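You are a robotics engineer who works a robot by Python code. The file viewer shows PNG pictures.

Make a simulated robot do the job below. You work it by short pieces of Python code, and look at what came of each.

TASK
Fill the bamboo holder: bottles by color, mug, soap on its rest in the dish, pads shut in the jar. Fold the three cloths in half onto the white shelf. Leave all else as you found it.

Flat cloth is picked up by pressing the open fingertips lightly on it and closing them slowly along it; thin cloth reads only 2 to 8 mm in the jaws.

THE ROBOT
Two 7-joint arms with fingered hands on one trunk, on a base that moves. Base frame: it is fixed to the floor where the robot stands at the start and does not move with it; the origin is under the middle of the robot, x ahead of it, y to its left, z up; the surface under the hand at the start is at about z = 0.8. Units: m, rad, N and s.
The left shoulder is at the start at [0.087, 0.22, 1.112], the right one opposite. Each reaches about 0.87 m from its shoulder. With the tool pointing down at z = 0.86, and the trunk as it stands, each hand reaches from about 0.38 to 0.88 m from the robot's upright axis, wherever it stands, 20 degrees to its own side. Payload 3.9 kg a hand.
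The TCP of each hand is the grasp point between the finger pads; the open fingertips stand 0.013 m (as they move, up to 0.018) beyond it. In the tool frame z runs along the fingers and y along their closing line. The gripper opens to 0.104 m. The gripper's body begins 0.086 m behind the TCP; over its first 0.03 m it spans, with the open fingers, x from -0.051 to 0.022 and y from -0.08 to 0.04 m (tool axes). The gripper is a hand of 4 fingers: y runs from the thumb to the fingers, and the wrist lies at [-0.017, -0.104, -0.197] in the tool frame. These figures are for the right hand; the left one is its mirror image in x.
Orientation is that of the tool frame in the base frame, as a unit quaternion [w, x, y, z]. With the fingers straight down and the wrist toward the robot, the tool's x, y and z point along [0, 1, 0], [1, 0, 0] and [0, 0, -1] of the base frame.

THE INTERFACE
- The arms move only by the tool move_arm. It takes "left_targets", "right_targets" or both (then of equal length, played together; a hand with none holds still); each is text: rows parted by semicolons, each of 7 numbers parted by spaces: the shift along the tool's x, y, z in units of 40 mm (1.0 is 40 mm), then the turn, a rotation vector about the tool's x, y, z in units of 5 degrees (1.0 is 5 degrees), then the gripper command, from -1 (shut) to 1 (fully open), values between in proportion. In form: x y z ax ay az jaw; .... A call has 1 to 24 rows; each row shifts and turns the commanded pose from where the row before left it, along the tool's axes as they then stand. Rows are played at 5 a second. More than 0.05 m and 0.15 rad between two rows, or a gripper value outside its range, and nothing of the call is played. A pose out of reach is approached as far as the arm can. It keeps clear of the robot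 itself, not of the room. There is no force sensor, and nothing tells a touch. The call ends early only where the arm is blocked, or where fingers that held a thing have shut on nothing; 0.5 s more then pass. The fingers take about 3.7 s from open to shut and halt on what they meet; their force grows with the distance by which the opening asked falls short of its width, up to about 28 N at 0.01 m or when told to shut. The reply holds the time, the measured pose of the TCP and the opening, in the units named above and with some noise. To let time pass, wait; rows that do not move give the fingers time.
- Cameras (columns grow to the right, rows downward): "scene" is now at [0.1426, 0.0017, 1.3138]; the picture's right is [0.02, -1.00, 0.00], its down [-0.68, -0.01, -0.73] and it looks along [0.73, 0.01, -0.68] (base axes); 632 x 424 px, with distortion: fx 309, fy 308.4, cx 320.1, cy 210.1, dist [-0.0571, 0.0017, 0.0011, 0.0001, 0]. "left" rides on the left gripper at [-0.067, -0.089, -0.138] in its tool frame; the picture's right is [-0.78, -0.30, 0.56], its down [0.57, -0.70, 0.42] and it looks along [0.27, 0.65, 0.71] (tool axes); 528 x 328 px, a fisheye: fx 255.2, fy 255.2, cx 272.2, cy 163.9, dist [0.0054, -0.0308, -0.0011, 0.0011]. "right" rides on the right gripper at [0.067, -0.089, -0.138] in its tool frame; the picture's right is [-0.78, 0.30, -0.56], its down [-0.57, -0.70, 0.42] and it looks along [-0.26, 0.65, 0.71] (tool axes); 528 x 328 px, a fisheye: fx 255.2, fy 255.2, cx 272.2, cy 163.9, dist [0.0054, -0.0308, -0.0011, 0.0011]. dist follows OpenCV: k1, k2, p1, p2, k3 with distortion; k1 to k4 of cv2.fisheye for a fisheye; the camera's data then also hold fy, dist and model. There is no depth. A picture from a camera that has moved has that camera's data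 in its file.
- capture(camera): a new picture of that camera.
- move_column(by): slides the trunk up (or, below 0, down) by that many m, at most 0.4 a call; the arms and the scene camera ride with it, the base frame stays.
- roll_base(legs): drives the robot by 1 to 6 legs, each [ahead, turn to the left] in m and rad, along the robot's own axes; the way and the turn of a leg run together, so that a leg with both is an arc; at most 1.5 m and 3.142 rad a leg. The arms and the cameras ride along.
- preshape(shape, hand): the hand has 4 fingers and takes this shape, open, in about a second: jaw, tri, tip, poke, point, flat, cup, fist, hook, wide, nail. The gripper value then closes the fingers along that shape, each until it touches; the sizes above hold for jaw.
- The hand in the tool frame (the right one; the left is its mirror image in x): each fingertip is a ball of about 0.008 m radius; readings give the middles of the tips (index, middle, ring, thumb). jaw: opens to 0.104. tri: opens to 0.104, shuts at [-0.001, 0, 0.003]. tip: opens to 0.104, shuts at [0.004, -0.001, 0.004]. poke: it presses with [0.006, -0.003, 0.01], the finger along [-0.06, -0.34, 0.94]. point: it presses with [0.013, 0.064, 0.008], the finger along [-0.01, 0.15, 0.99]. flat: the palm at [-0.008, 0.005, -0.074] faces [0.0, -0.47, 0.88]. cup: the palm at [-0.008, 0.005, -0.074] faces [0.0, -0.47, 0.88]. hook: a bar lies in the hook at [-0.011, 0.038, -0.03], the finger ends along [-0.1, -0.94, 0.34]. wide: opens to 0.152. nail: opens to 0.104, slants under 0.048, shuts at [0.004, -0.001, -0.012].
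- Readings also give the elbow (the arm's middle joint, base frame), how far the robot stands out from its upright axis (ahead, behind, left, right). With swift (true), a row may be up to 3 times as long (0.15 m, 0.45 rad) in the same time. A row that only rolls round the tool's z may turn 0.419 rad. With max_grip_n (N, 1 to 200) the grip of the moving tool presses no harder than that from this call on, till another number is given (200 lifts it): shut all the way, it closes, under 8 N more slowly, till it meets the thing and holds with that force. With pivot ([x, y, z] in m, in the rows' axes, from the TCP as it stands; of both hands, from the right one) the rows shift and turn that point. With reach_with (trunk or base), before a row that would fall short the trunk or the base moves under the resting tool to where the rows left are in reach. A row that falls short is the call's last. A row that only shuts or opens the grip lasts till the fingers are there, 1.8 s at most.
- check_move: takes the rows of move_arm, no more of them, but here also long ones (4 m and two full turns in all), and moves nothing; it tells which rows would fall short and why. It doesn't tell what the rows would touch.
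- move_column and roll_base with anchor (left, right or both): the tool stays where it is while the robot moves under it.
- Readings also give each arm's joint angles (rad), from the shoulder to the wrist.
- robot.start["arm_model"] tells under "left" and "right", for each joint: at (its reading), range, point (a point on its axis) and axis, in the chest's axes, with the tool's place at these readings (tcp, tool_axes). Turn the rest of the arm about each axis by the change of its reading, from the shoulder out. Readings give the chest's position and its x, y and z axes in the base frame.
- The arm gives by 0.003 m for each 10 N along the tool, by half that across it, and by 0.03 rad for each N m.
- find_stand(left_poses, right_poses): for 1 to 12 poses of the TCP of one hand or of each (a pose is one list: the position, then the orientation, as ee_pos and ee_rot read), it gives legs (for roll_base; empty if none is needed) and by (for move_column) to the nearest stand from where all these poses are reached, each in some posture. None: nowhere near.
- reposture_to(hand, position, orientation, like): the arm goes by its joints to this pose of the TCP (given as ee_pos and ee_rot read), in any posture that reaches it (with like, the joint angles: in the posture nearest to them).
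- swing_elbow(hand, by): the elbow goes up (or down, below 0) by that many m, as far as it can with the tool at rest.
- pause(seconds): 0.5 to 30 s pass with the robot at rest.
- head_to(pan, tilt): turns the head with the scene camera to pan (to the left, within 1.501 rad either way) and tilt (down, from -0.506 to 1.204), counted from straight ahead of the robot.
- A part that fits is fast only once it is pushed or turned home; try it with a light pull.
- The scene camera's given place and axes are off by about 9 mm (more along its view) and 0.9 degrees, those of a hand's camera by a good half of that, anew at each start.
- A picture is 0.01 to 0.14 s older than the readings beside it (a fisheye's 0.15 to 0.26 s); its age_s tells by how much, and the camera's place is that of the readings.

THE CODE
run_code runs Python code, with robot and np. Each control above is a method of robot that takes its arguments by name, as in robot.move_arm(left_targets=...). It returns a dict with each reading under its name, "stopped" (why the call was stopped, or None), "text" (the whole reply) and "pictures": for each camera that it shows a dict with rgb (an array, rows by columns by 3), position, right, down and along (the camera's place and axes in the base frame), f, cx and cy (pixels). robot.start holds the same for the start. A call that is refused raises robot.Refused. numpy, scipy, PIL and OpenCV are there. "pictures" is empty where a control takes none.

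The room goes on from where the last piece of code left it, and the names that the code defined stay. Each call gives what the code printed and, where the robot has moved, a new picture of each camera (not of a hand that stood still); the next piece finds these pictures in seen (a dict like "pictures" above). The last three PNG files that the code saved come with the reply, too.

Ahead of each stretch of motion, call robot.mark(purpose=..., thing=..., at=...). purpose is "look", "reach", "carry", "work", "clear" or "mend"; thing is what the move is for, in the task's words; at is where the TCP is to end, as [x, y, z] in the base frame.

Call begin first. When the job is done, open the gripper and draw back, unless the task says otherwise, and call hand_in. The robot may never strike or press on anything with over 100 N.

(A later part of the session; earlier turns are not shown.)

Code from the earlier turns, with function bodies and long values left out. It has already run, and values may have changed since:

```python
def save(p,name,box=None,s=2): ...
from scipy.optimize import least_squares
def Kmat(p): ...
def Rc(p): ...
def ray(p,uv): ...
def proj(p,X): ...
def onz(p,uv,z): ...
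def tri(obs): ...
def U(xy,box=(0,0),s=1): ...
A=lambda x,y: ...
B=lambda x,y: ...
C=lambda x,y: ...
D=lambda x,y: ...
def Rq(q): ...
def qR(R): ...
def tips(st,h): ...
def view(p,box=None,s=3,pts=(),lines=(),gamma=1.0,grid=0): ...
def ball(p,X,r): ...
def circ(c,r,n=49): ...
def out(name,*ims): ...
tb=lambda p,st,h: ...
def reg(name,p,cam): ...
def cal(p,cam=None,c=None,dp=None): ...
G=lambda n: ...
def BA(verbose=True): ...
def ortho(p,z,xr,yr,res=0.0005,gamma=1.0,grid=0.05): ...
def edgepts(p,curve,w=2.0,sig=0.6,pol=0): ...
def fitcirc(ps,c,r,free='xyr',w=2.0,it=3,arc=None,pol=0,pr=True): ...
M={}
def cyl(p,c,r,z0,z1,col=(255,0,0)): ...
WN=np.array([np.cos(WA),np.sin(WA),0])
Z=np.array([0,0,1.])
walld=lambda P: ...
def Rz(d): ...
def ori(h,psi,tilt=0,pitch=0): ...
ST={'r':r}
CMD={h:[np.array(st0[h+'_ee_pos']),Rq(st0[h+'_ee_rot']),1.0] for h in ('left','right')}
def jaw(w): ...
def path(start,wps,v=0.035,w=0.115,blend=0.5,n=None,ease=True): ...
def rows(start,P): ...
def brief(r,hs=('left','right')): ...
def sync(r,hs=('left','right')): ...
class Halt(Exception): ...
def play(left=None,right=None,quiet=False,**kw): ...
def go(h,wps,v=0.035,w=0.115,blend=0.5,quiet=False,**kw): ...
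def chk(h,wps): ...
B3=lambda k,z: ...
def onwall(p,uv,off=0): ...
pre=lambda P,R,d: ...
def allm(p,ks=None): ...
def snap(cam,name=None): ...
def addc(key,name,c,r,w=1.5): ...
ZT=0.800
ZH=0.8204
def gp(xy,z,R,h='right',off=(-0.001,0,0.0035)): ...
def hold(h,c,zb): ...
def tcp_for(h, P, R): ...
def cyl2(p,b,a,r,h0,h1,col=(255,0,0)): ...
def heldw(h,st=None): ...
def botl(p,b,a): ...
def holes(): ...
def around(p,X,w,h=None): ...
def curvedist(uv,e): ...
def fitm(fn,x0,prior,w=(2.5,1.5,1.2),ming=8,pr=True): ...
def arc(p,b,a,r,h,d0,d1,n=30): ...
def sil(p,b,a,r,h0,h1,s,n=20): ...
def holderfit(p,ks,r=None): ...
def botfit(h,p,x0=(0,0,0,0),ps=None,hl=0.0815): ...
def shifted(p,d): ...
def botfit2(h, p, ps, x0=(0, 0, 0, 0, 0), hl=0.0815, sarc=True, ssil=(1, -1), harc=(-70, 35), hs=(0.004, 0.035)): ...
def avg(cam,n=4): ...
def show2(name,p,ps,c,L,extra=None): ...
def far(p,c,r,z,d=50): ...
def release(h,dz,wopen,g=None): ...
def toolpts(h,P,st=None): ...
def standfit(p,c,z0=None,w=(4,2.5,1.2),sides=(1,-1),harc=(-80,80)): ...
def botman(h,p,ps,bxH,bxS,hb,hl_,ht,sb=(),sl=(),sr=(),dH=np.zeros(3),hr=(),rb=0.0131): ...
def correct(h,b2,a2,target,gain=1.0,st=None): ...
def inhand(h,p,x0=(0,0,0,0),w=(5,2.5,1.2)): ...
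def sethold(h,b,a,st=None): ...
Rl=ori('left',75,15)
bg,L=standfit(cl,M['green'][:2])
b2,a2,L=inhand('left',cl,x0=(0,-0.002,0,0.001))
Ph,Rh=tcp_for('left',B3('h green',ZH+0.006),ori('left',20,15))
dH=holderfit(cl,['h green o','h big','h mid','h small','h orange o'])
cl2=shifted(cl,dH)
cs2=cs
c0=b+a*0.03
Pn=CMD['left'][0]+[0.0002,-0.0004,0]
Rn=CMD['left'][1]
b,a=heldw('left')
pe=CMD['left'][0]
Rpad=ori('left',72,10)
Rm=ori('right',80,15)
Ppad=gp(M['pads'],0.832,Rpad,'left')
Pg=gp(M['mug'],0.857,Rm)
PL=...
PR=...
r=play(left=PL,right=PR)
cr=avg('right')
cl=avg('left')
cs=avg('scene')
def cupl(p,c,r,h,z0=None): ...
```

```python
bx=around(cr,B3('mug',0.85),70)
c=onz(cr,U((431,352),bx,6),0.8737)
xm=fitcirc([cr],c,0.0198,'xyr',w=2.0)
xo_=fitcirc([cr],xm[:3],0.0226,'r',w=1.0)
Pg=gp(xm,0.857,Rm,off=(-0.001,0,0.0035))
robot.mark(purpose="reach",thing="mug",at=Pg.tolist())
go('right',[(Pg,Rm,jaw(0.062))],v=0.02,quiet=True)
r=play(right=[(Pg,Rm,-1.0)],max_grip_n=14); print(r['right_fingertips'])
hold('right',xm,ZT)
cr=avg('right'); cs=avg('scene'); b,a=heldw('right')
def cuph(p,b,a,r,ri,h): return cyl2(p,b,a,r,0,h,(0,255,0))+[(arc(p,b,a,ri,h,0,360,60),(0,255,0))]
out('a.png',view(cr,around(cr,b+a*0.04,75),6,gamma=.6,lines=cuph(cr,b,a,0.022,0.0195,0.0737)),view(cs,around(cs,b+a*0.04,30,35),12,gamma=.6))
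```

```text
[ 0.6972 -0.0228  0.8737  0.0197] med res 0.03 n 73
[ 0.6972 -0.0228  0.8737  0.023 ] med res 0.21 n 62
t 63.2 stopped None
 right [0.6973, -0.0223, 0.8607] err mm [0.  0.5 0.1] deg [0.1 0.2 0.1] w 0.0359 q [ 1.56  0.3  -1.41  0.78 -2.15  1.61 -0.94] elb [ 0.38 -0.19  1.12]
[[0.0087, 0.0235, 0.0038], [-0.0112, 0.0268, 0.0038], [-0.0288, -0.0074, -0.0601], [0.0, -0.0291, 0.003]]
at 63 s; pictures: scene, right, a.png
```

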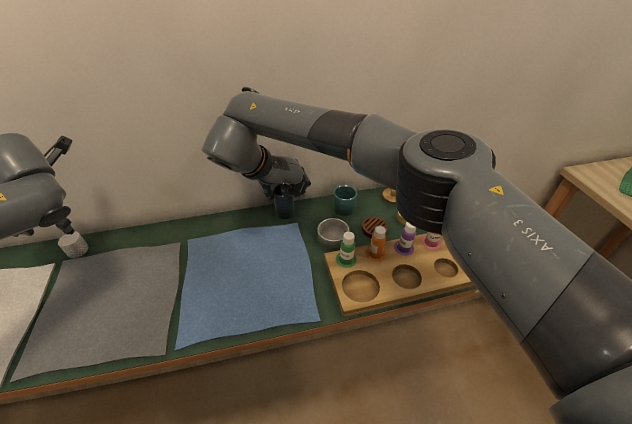

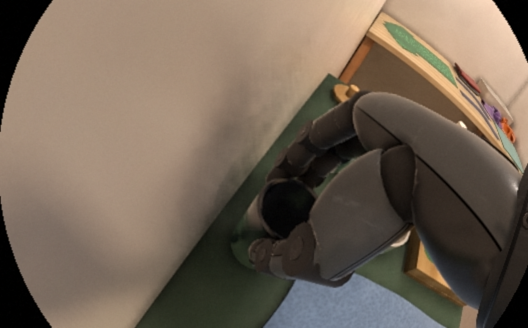

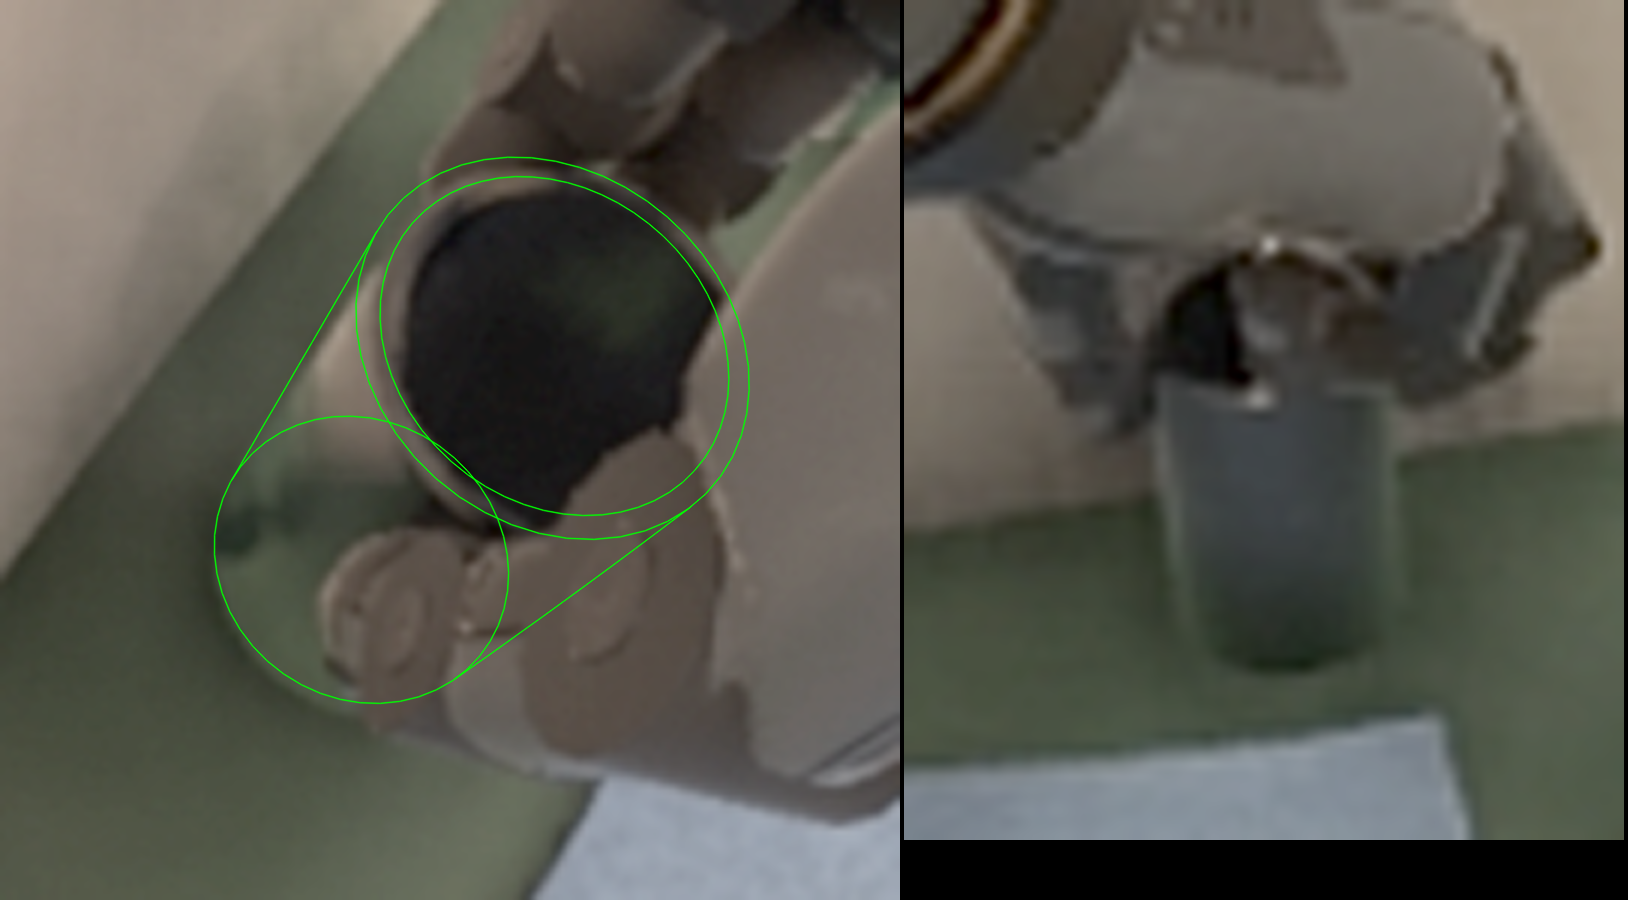

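```python
def cupfit(h,p,r,ri,hh,x0=(0,0,0,0),w=(4,2,1.2),dH=np.zeros(3),barc=(-75,15),rarc=(-200,-10),ps=None,sarc=(-60,60),ssil=(1,-1),zfree=1e-5):
    b,a=heldw(h,p['st']); b=b-dH; s=1 if h=='right' else -1
    def ba(x):
        b2=b+[x[0],x[1],x[4]]; t2=b+a*hh+[x[2],x[3],x[4]]; return b2,(t2-b2)/np.linalg.norm(t2-b2)
    def fn(x):
        b2,a2=ba(x)
        L=[(p,arc(p,b2,a2,r,0.0005,barc[0]*s,barc[1]*s)),(p,sil(p,b2,a2,r,0.004,hh*0.85,-s,24)),(p,arc(p,b2,a2,ri,hh,rarc[0]*s,rarc[1]*s,50))]
        if ps is not None:
            L+=[(ps,sil(ps,b2,a2,r,0.004,hh*0.5,k,14)) for k in ssil]
            if sarc: L+=[(ps,arc(ps,b2,a2,r,0.0005,*sarc,20))]
        return L
    x=fitm(fn,[*x0,0],np.array([.004]*4+[zfree]),w=w); return (*ba(x),fn(x))
b2,a2,L=cupfit('right',cr,0.0222,0.0195,0.0737,x0=(-0.001,0.001,-0.0025,0)); print(b2,a2)
out('a.png',view(cr,around(cr,b+a*0.04,75),6,gamma=.6,lines=cuph(cr,b2,a2,0.0222,0.0195,0.0737)))
assert a2[2]>0.995
sethold('right',b2,a2)
Ph,Rh=tcp_for('right',B3('h small',ZH+0.006),ori('right',65,15))
robot.mark(purpose="carry",thing="mug",at=(Ph-[0,0,0.02]).tolist())
r=go('right',[(Pg+[-0.015,0,0.05],None,None,0.7),(np.array([0.60,-0.09,0.975]),None,None),(np.array([Ph[0]-0.005,Ph[1]+0.03,0.98]),Rh,None),(Ph+[-0.004,0,0.05],Rh,None,0.8),(Ph,Rh,None,0.5)],v=0.04)
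cr=avg('right'); cs=avg('scene'); b,a=heldw('right'); print(r['right_fingertips'])
dH=holderfit(cr,['h small','h mid','h purple o','h pink o']); dS=holderfit(cs,['h green o','h mid','h big'])
cr2=shifted(cr,dH); cs2=shifted(cs,dS); c0=b+a*0.02; bxH=around(cr2,c0,60); bxS=around(cs2,c0,30,35)
ML=lambda p,b,a,r,ri,h:[(p,l[0]) for l in cuph(p,b,a,r,ri,h)]
show2('b.png',cr2,cs2,c0,ML(cr2,b-dH,a,.0222,.0195,.0737)+ML(cs2,b-dH,a,.0222,.0195,.0737)); show2('c.png',cr2,cs2,c0,[],[])
print(b-dH,a,M['h small'])
```

```text
fit mm [-1.   1.4 -1.6 -1.6 -0. ] med res px 0.21 [23, 24, 27]
[ 0.6961 -0.0209  0.8001] [-0.0056 -0.0423  0.9991]
t 67.1 stopped None
 right [0.4645, -0.3249, 0.8877] err mm [ 0.3 -0.7  0.7] deg [-0.1  0.3 -0.2] w 0.0352 q [ 1.45  1.8  -1.55  2.31 -2.17  1.34 -1.04] elb [ 0.14 -0.49  1.2 ]
[[0.0092, 0.0224, 0.0039], [-0.0108, 0.028, 0.0044], [-0.0298, -0.005, -0.0637], [-0.0002, -0.0278, 0.0038]]
fit mm [1.2 0.7 1.1] med res px 0.25 [28, 36, 38, 38]
fit mm [ 1.  -0.1 -1.6] med res px 0.06 [42, 49, 49]
[ 0.4618 -0.3272  0.826 ] [0.0054 0.0021 1.    ] [ 0.463  -0.3257  0.8204  0.0237]
at 67 s; pictures: scene, right, a.png, b.png, c.png
```

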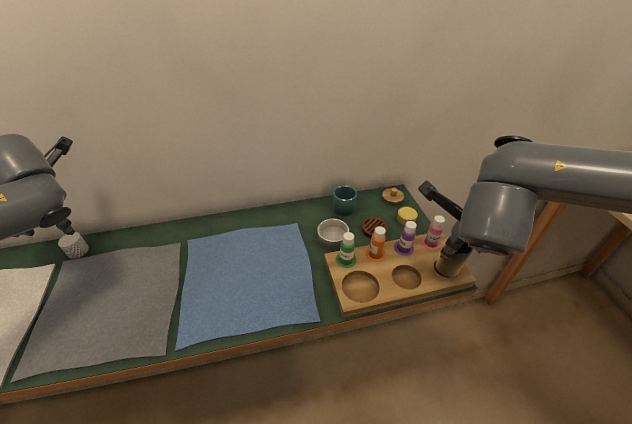

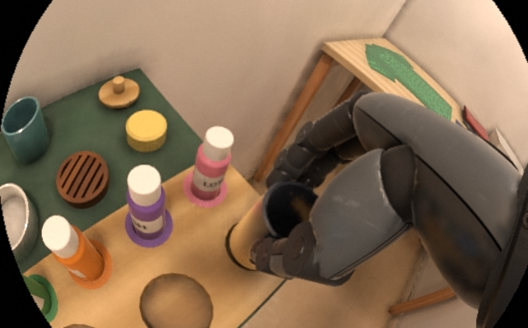

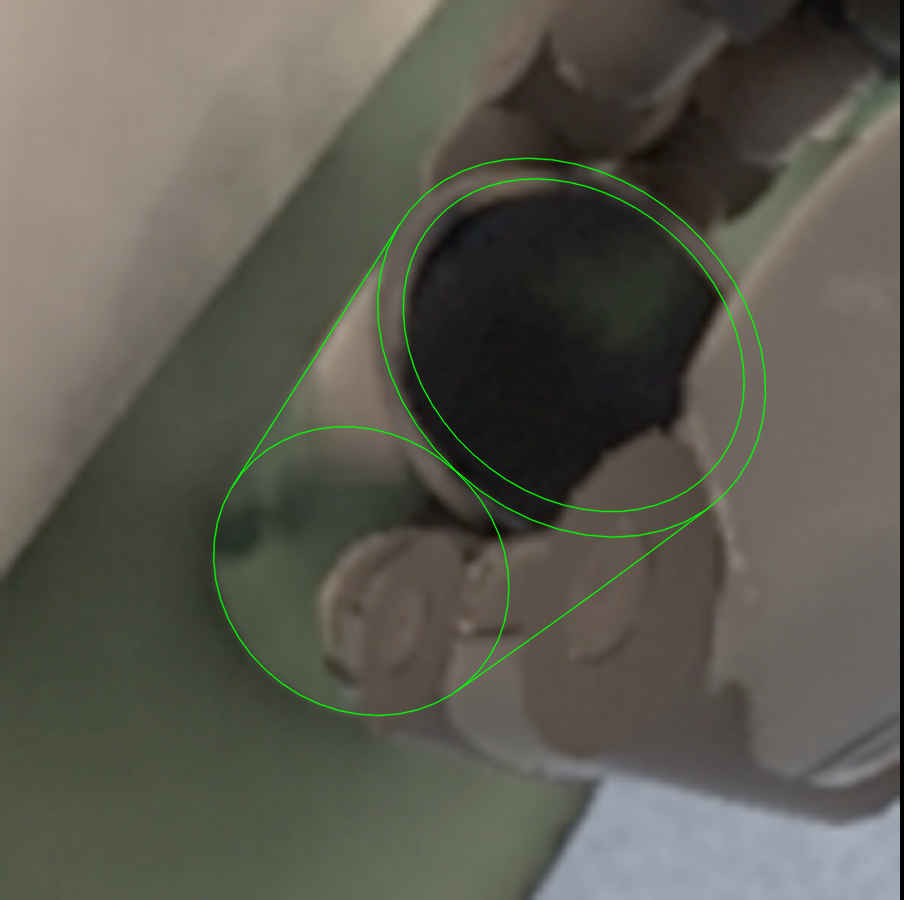

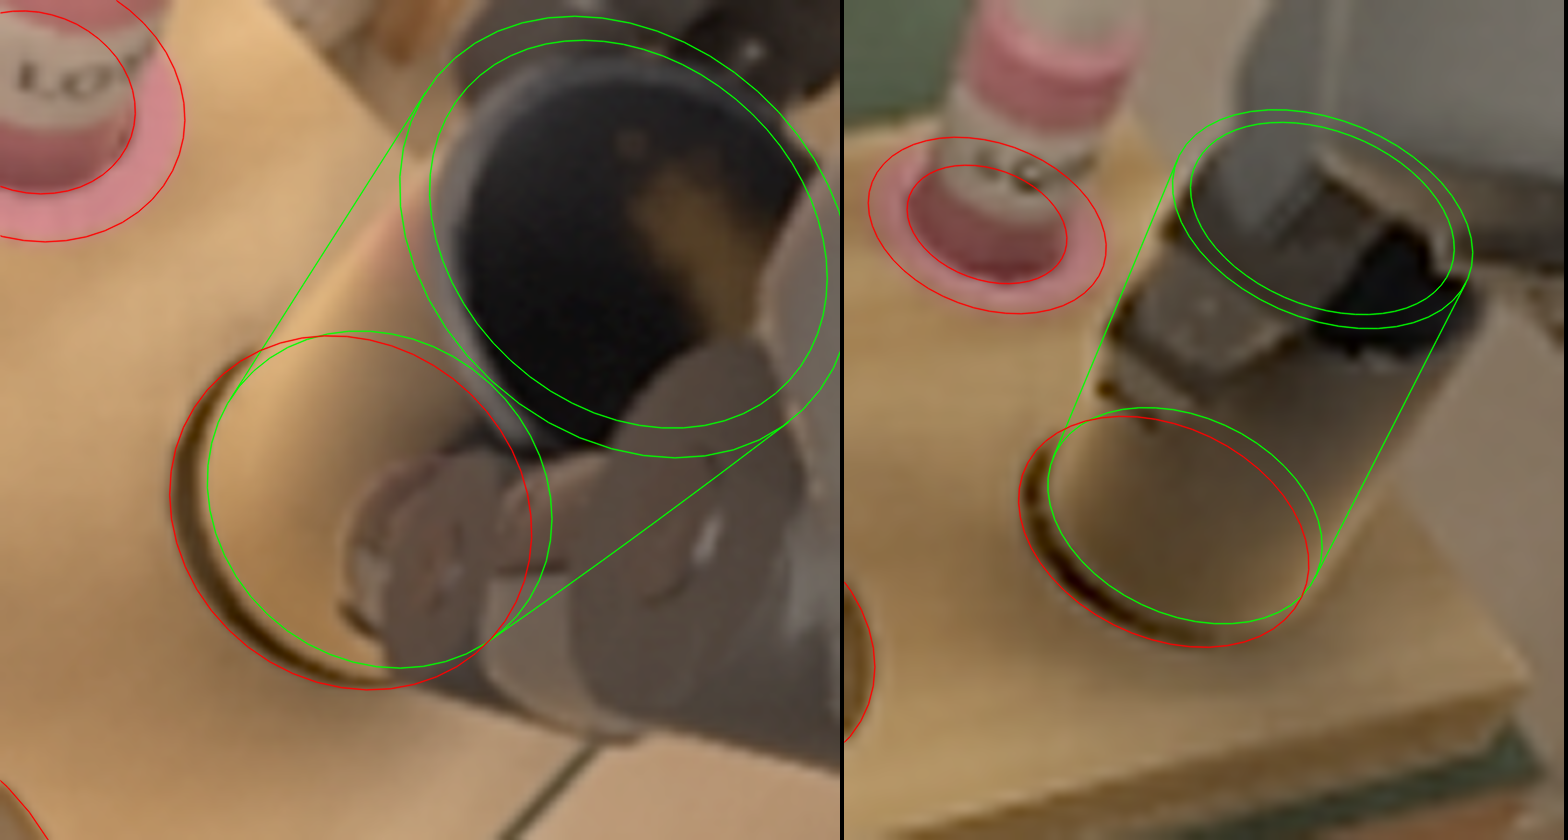

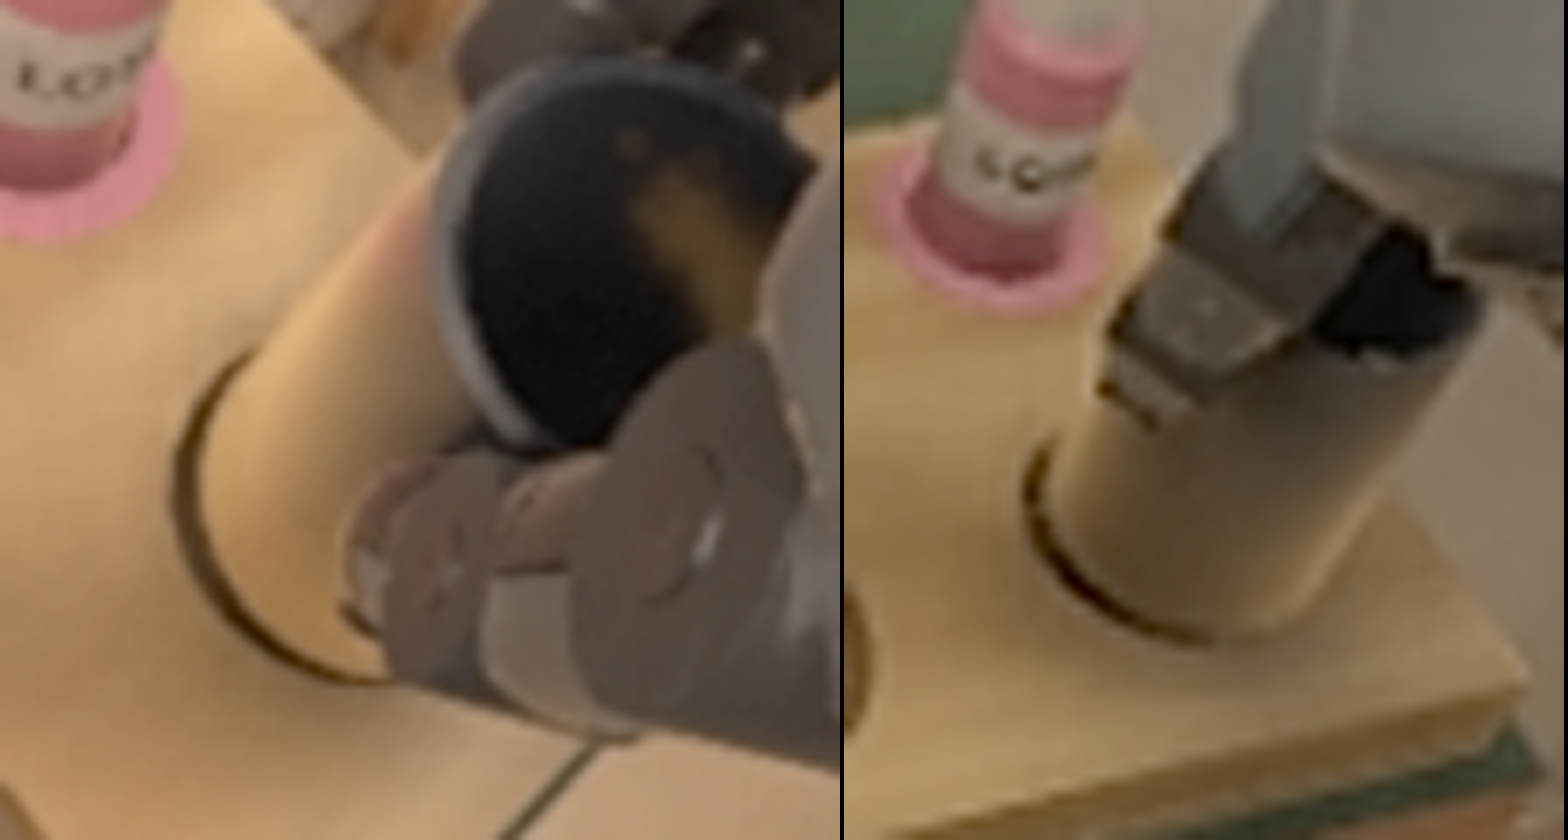

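```python
def cupman(h,p,ps,bxH,bxS,r,ri,hh,hb=(),hl_=(),ht=(),sb=(),sl=(),sr=(),stp=(),dH=np.zeros(3),hr=(),sH=7,zs=0.002,hto=(),ro=None):
    b,a=heldw(h,p['st']); b=b-dH; s=1 if h=='right' else -1
    H=lambda P:U(np.array(P,float),bxH,sH); S=lambda P:U(np.array(P,float)-[(bxH[2]-bxH[0])*sH+4,0],bxS,12)
    def ba(x):
        b2=b+[x[0],x[1],x[4]]; t2=b+a*hh+[x[2],x[3],x[4]]; return b2,(t2-b2)/np.linalg.norm(t2-b2)
    def fn(x):
        b2,a2=ba(x)
        L=[(p,arc(p,b2,a2,r,0.0005,-100,100,80),hb,H),(p,sil(p,b2,a2,r,0.0,hh,-s,60),hl_,H),(p,arc(p,b2,a2,ri,hh,-180,180,120),ht,H),(p,arc(p,b2,a2,ro or r,hh,-180,180,120),hto,H),(p,sil(p,b2,a2,r,0.0,hh,s,60),hr,H),
           (ps,arc(ps,b2,a2,r,0.0005,-90,90,60),sb,S),(ps,sil(ps,b2,a2,r,0,hh,-1,60),sl,S),(ps,sil(ps,b2,a2,r,0,hh,1,60),sr,S),(ps,arc(ps,b2,a2,ri,hh,-180,180,90),stp,S)]
        return [l for l in L if len(l[2])]
    def f(x): return np.concatenate([curvedist(proj(l[0],l[1]),l[3](l[2]))/0.4 for l in fn(x)]+[x/[.004,.004,.004,.004,zs]])
    s_=least_squares(f,np.zeros(5),loss='soft_l1',x_scale=0.001); print(np.round(s_.x*1000,1),np.round(s_.fun*0.4,1))
    return (*ba(s_.x),fn(s_.x))
b2,a2,L=cupman('right',cr2,cs2,bxH,bxS,0.0224,0.0195,0.0737,[(213,415),(201,480),(215,560),(260,635),(320,672),(370,680)],[(250,355),(300,295),(360,225),(430,160)],
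 [(462,260),(475,180),(520,110),(620,78),(720,100),(780,150),(475,340),(510,395),(550,435)],[(1050,490),(1070,555),(1120,600),(1190,630),(1250,637),(1295,622)],[(1058,445),(1085,380)],[(1330,580),(1400,470),(1460,370)],[(1340,347),(1400,355),(1450,335),(1468,305)],dH)
print(b2,a2,M['h small'])
show2('a.png',cr2,cs2,c0,L)
```

```text
[-0.1  1.4 -5.3  1.3 -0.1] [-0.3  0.2 -0.  -1.1 -1.1 -0.4  1.2  1.4  1.5  0.1  0.2  0.6 -0.3 -0.7 -1.7 -1.3 -0.9 -0.6 -0.5  0.8  0.3  0.2 -0.1 -0.9 -1.4 -0.6 -0.1 -1.5 -1.6
 -1.4 -0.  -0.7 -1.1 -1.  -0.   0.1 -0.5  0.1 -0. ]
[ 0.4616 -0.3258  0.8258] [-0.0641  0.0008  0.9979] [ 0.463  -0.3257  0.8204  0.0237]
at 67 s; pictures: a.png
```

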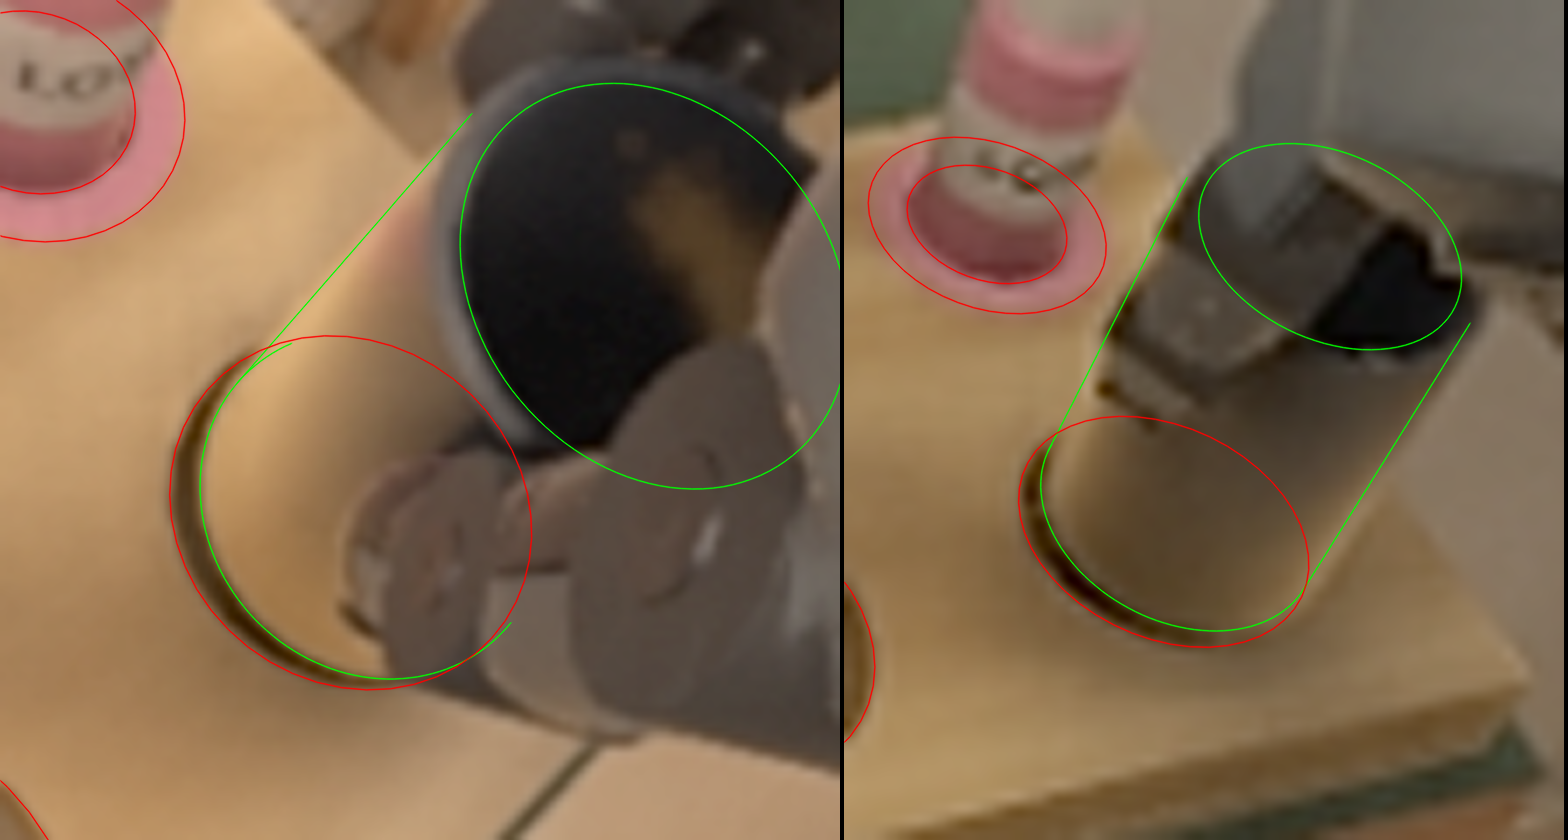

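```python
for rr in (0.022,0.0226):
    b3,a3,L3=cupman('right',cr2,cs2,bxH,bxS,rr,0.0195,0.0737,[(213,415),(201,480),(215,560),(260,635),(320,672),(370,680)],[(250,355),(300,295),(360,225),(430,160)],
     [],[(1050,490),(1070,555),(1120,600),(1190,630),(1250,637),(1295,622)],[(1058,445),(1085,380)],[(1330,580),(1400,470),(1460,370)],[],dH,zs=0.005)
    print(b3,a3)
show2('a.png',cr2,cs2,c0,L3)
```

```text
[-0.4  2.3 -1.1 -8.8 -3.3] [-0.4  0.6  0.3 -1.  -0.9 -0.1  1.6  1.5  1.1 -0.8  0.9  0.3  0.3  0.2 -0.4 -1.3 -0.4  0.6 -1.6 -0.9 -0.  -0.   0.2 -0.1 -0.9 -0.3]
[ 0.4614 -0.3249  0.8227] [-0.0042 -0.1471  0.9891]
[-0.3  1.4 -2.7 -5.6 -2.3] [-0.2  0.5  0.1 -1.  -0.8 -0.   1.1  1.1  0.9 -0.9  0.9  0.3  0.3  0.2 -0.3 -0.9 -0.5  0.4 -1.1 -0.6  0.  -0.   0.1 -0.3 -0.6 -0.2]
[ 0.4615 -0.3258  0.8237] [-0.0268 -0.0932  0.9953]
at 67 s; pictures: a.png
```

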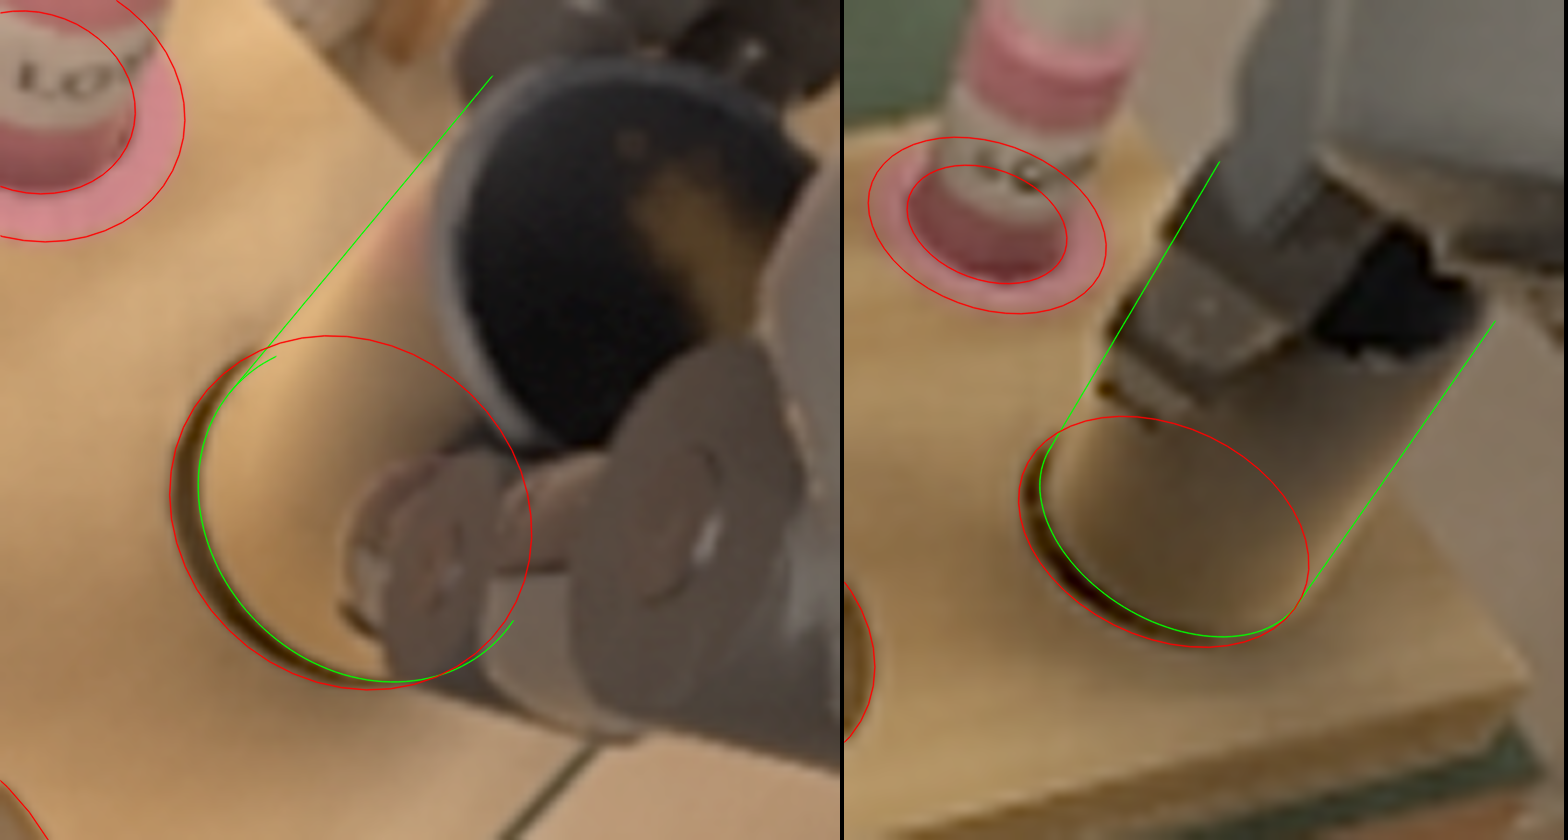

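```python
b2=np.array([0.4613,-0.3262,0.8243]); a2=np.array([-0.06,-0.015,0.998])
Pn,Rn=correct('right',b2,a2,M['h small'],0.9)
robot.mark(purpose="carry",thing="mug",at=(Pn-[0,0,0.018]).tolist())
r=play(right=[(Pn-[0,0,d],Rn,-1) for d in (0,0.0005,0.003,0.007,0.011)])
cs=avg('scene'); cr=avg('right')
show2('a.png',cr,cs,c0,[],[])
```

```text
t 68.5 stopped None
 right [0.4704, -0.3236, 0.8761] err mm [ 1.  -0.4  0. ] deg [ 0.  -0.1 -0.1] w 0.0352 q [ 1.44  1.74 -1.56  2.26 -2.16  1.36 -1.06] elb [ 0.16 -0.49  1.2 ]
at 68 s; pictures: scene, right, a.png
```

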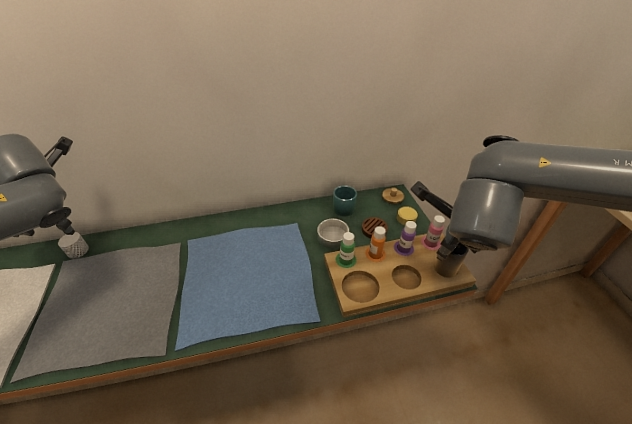

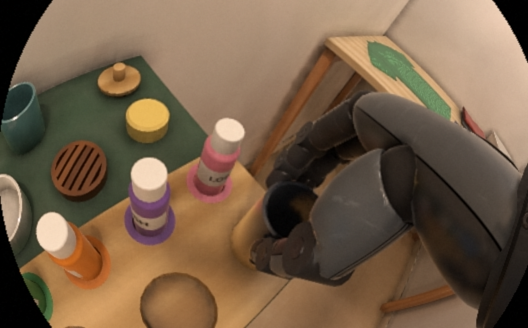

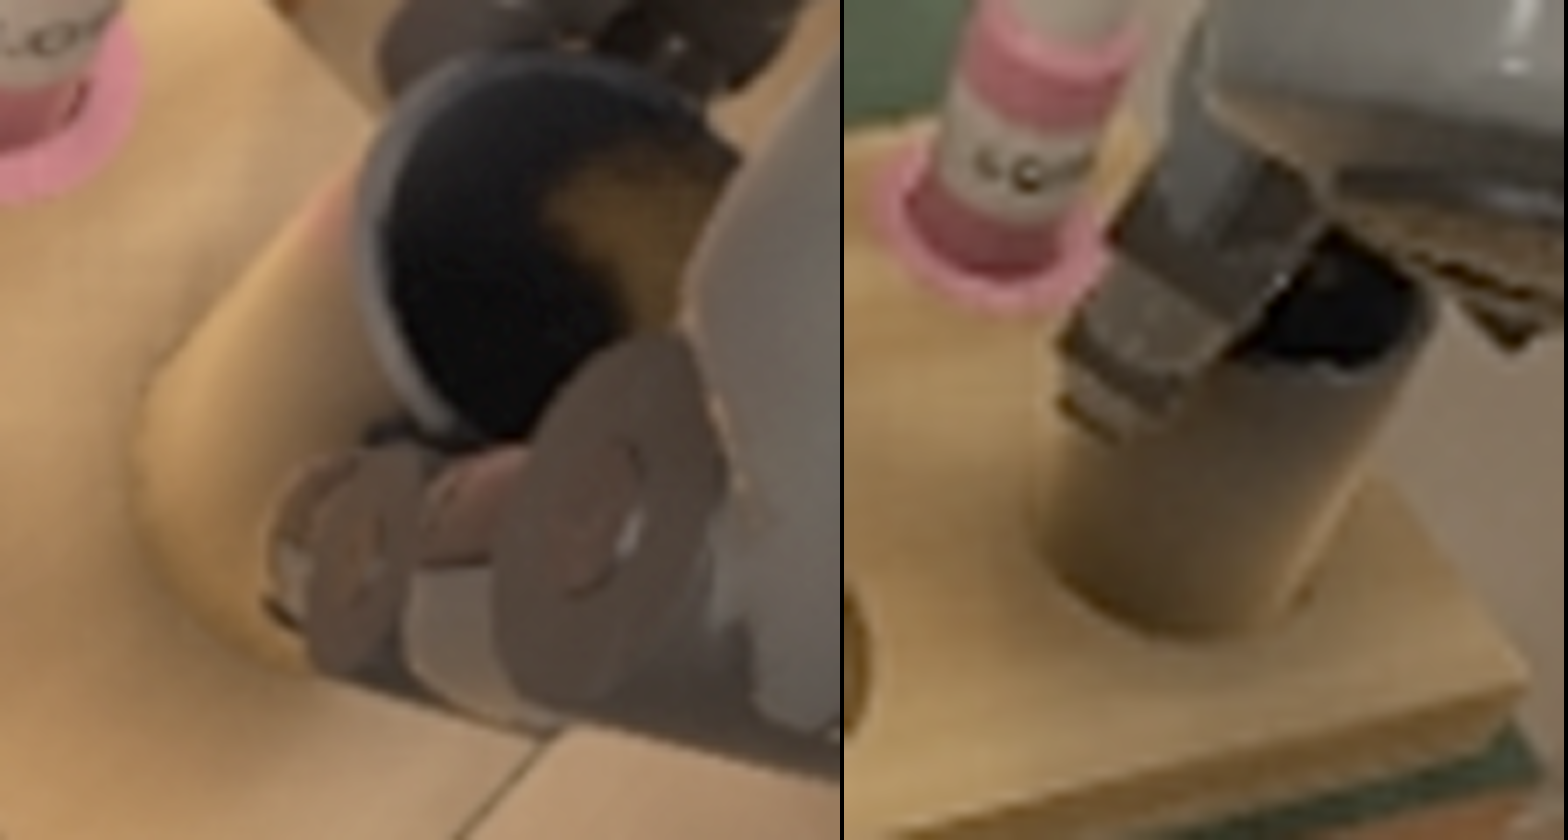

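```python
P,pe=release('right',0.007,0.06)
play(right=P,quiet=True)
robot.mark(purpose="clear",thing="mug",at=(pe+[0,0,0.06]).tolist())
r=play(right=[(pe,Rn,jaw(0.062))])
Rd=ori('right',75,3)
Pg=gp(M['dish'],0.8194,Rd,off=(0,0,0.0035))
chk('right',[(pe+[0,0,0.07],Rn),(Pg+[0,0,0.11],Rd),(Pg,Rd),(Pg+[0,0,0.11],Rd),(B3('h big',0.93),Rd),(B3('h big',0.828),Rd)])
cs=avg('scene'); show2('a.png',avg('right'),cs,c0,[],[])
```

```text
t 70.5 stopped None
 right [0.4699, -0.3237, 0.8692] err mm [ 0.5 -0.5  0.1] deg [ 0.1 -0.2 -0.1] w 0.0614 q [ 1.42  1.73 -1.56  2.26 -2.17  1.35 -1.05] elb [ 0.16 -0.49  1.2 ]
every row is in reach
right fingertips at the last pose, as now bent (base frame): [[0.473, -0.18, 0.825], [0.453, -0.187, 0.824], [0.417, -0.152, 0.882], [0.436, -0.109, 0.825]]
at 71 s; pictures: scene, right, a.png
```

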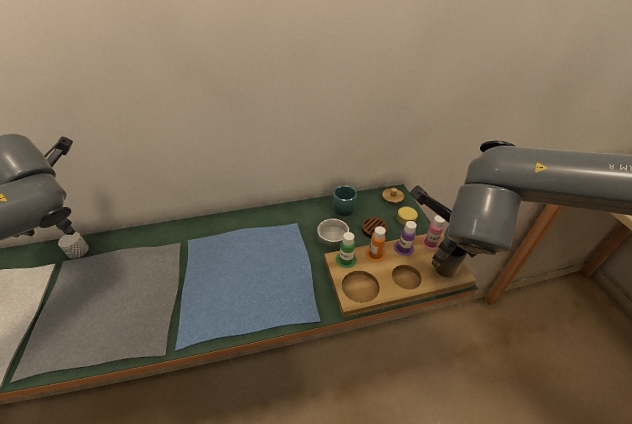

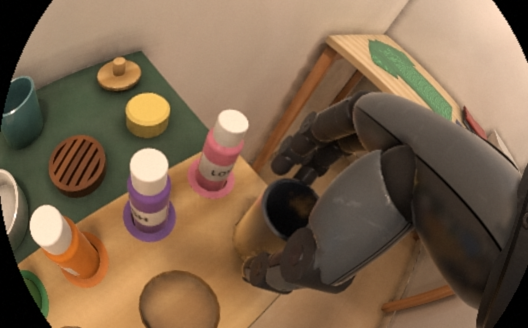

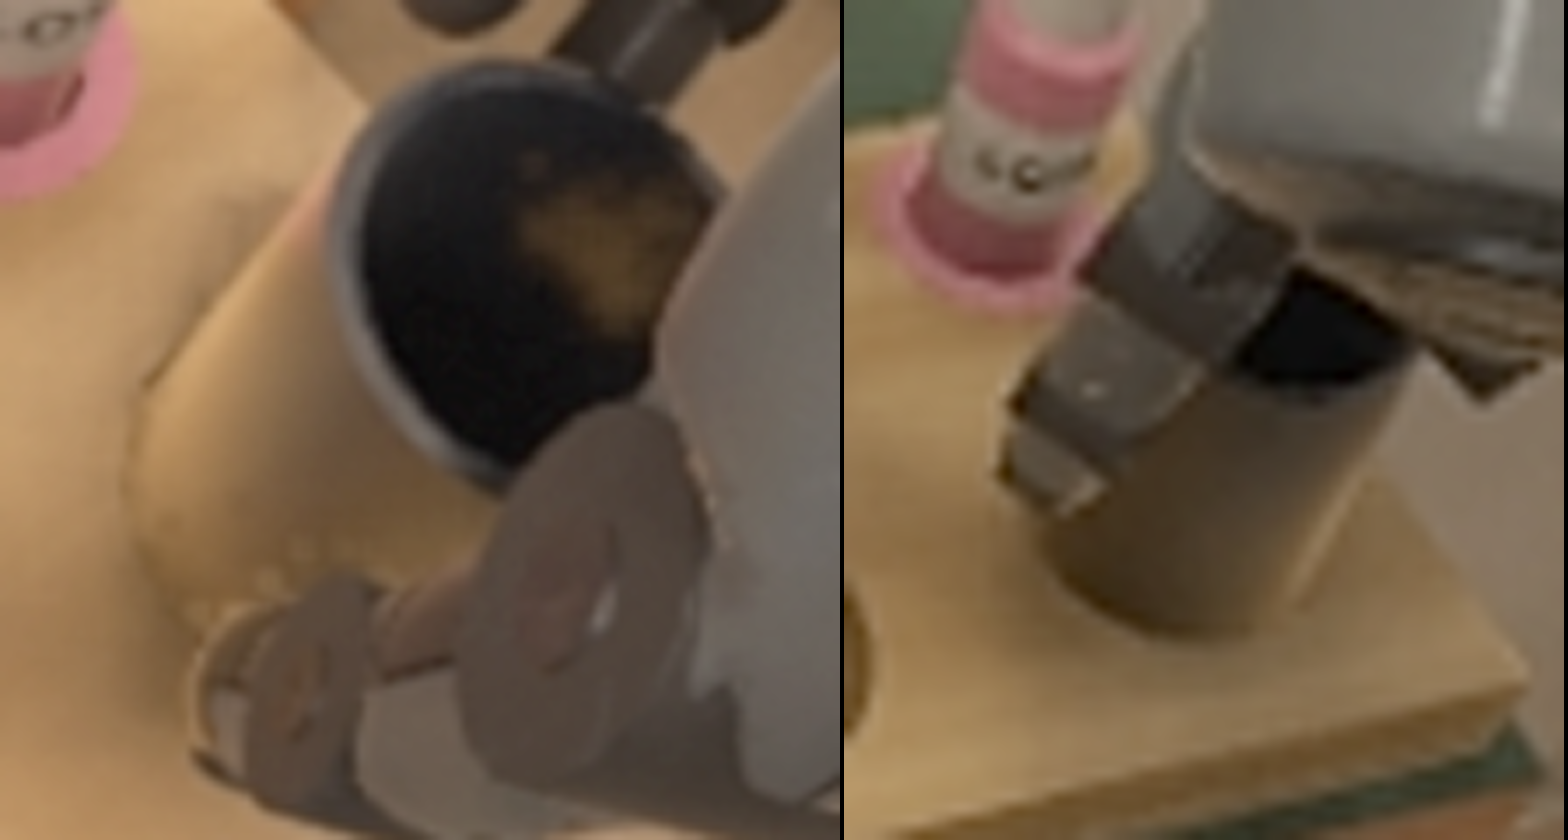

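```python
robot.mark(purpose="reach",thing="dish",at=Pg.tolist())
r=go('right',[(pe+[0,0,0.065],None,None,0.7),(Pg+[-0.01,-0.015,0.105],Rd,jaw(0.088)),(Pg+[0,0,0.04],Rd,None,0.8)],v=0.04)
cr=avg('right'); cs=avg('scene')
xd=fitcirc([cr],M['dish'][:3],0.0352,'xyr',w=4.0)
out('a.png',view(cr,(130,110,400,328),5,gamma=.8,lines=cupl(cr,xd,0.035,0.0244)+tb(cr,ST['r'],'right')))
```

```text
t 73.2 stopped None
 right [0.5976, -0.1229, 0.8634] err mm [0.2 0.  0.5] deg [-0.1  0.1  0.2] w 0.0884 q [ 1.57  0.76 -1.52  1.42 -1.96  1.71 -0.94] elb [ 0.36 -0.31  1.15]
[ 0.5982 -0.1223  0.8244  0.0356] med res 0.37 n 50
at 73 s; pictures: scene, right, a.png
```

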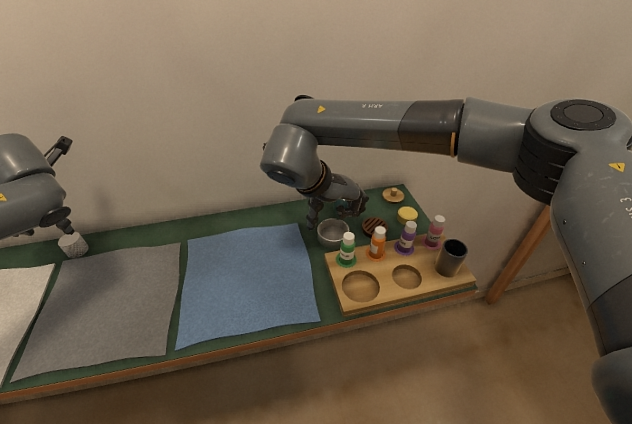

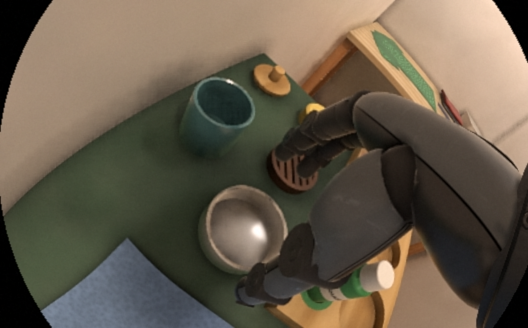

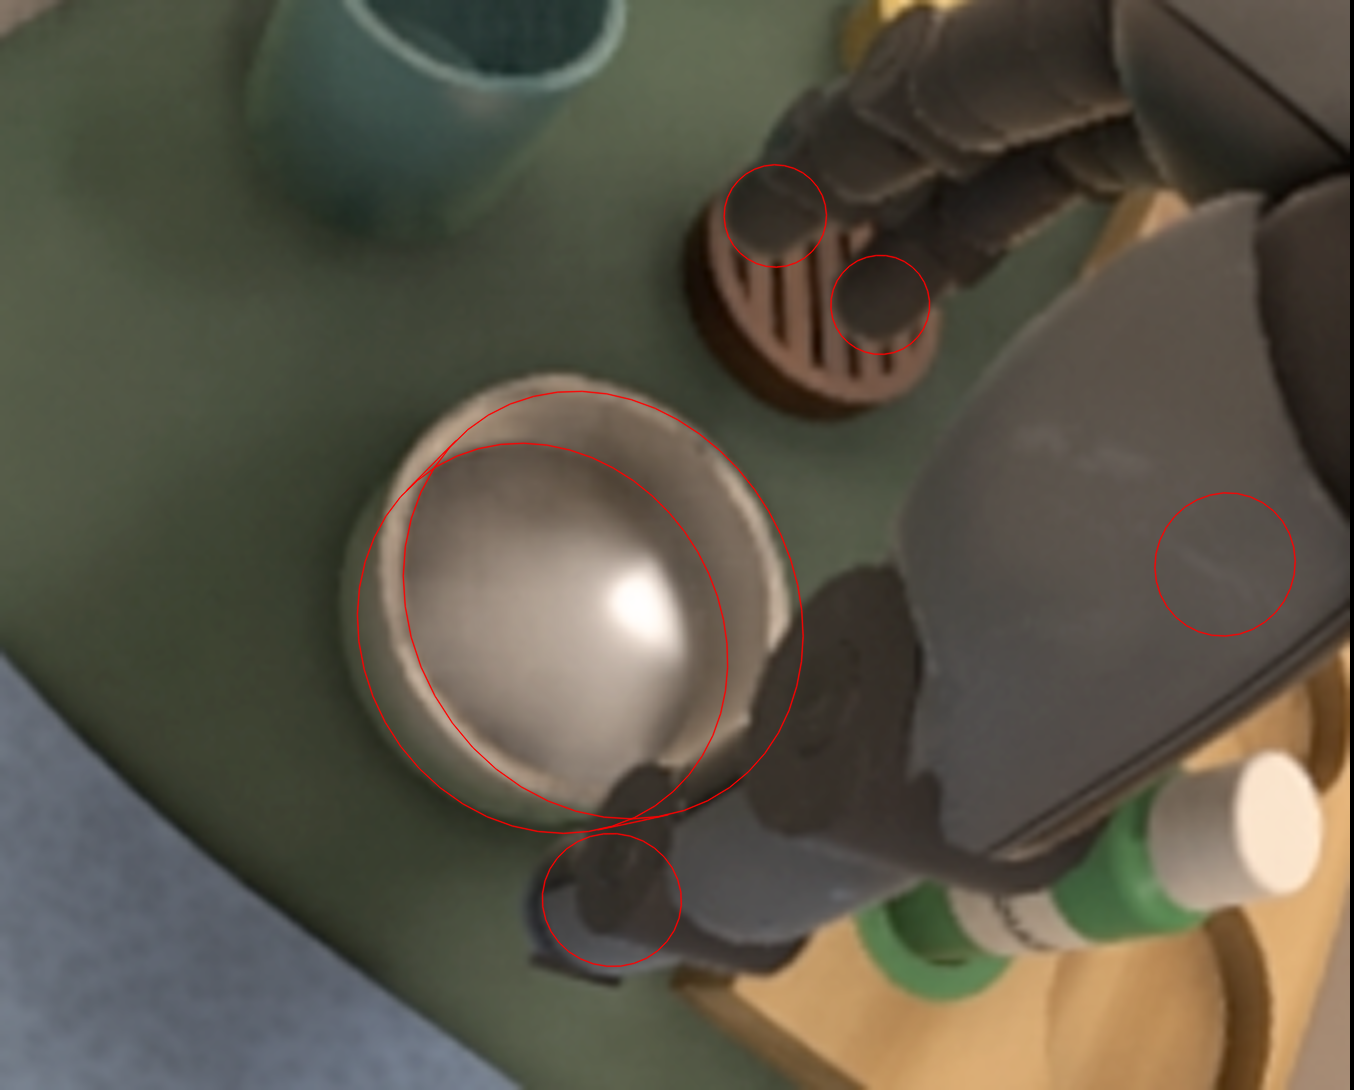

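```python
def manc(p,box,s,P,z,r=None):
    Q=onz(p,U(np.array(P,float),box,s),z)[:,:2]
    f=lambda x:np.linalg.norm(Q-x[:2],axis=1)-(x[2] if r is None else r)
    c=Q.mean(0); A_=np.c_[2*Q,np.ones(len(Q))]; k=np.linalg.lstsq(A_,(Q**2).sum(1),rcond=None)[0]
    s_=least_squares(f,[k[0],k[1],0.03]); print('circle',s_.x,np.round(s_.fun*1000,1)); return np.array([s_.x[0],s_.x[1],z,s_.x[2] if r is None else r])
bx=(130,110)
xd=manc(cr,bx,5,[(380,560),(395,490),(450,415),(555,374),(650,398),(735,470),(780,560),(788,620),(395,660),(450,745),(520,788)],0.8244)
xi=manc(cr,bx,5,[(400,560),(412,490),(470,420),(560,392),(650,415),(725,485),(768,590),(420,670),(480,745),(550,780)],0.8244)
for z in (0.803,0.806,0.809): manc(cr,bx,5,[(440,462),(520,450),(600,480),(660,540),(692,620),(690,700),(660,755)],z)
out('a.png',view(cr,(190,170,300,290),8,gamma=1.0,lines=[circ(xd[:3],xd[3]),circ([xd[0],xd[1],0.804],0.031),circ([xd[0],xd[1],0.8],0.034)]))
```

```text
circle [ 0.6015 -0.1212  0.0356] [-0.2 -0.4 -0.4  0.4  0.3  0.1 -0.1 -0.3  0.4  0.6 -0.4]
circle [ 0.6019 -0.1209  0.0324] [-0.6 -0.1 -0.1  0.2  0.4 -0.2 -0.2  0.3  0.4 -0.2]
circle [ 0.602  -0.1184  0.0319] [-0.   0.1 -0.  -0.1 -0.   0.3 -0.2]
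circle [ 0.6024 -0.1169  0.0314] [-0.   0.1 -0.  -0.1 -0.   0.3 -0.2]
circle [ 0.6027 -0.1154  0.0309] [-0.   0.1 -0.  -0.1 -0.   0.3 -0.2]
at 73 s; pictures: a.png
```

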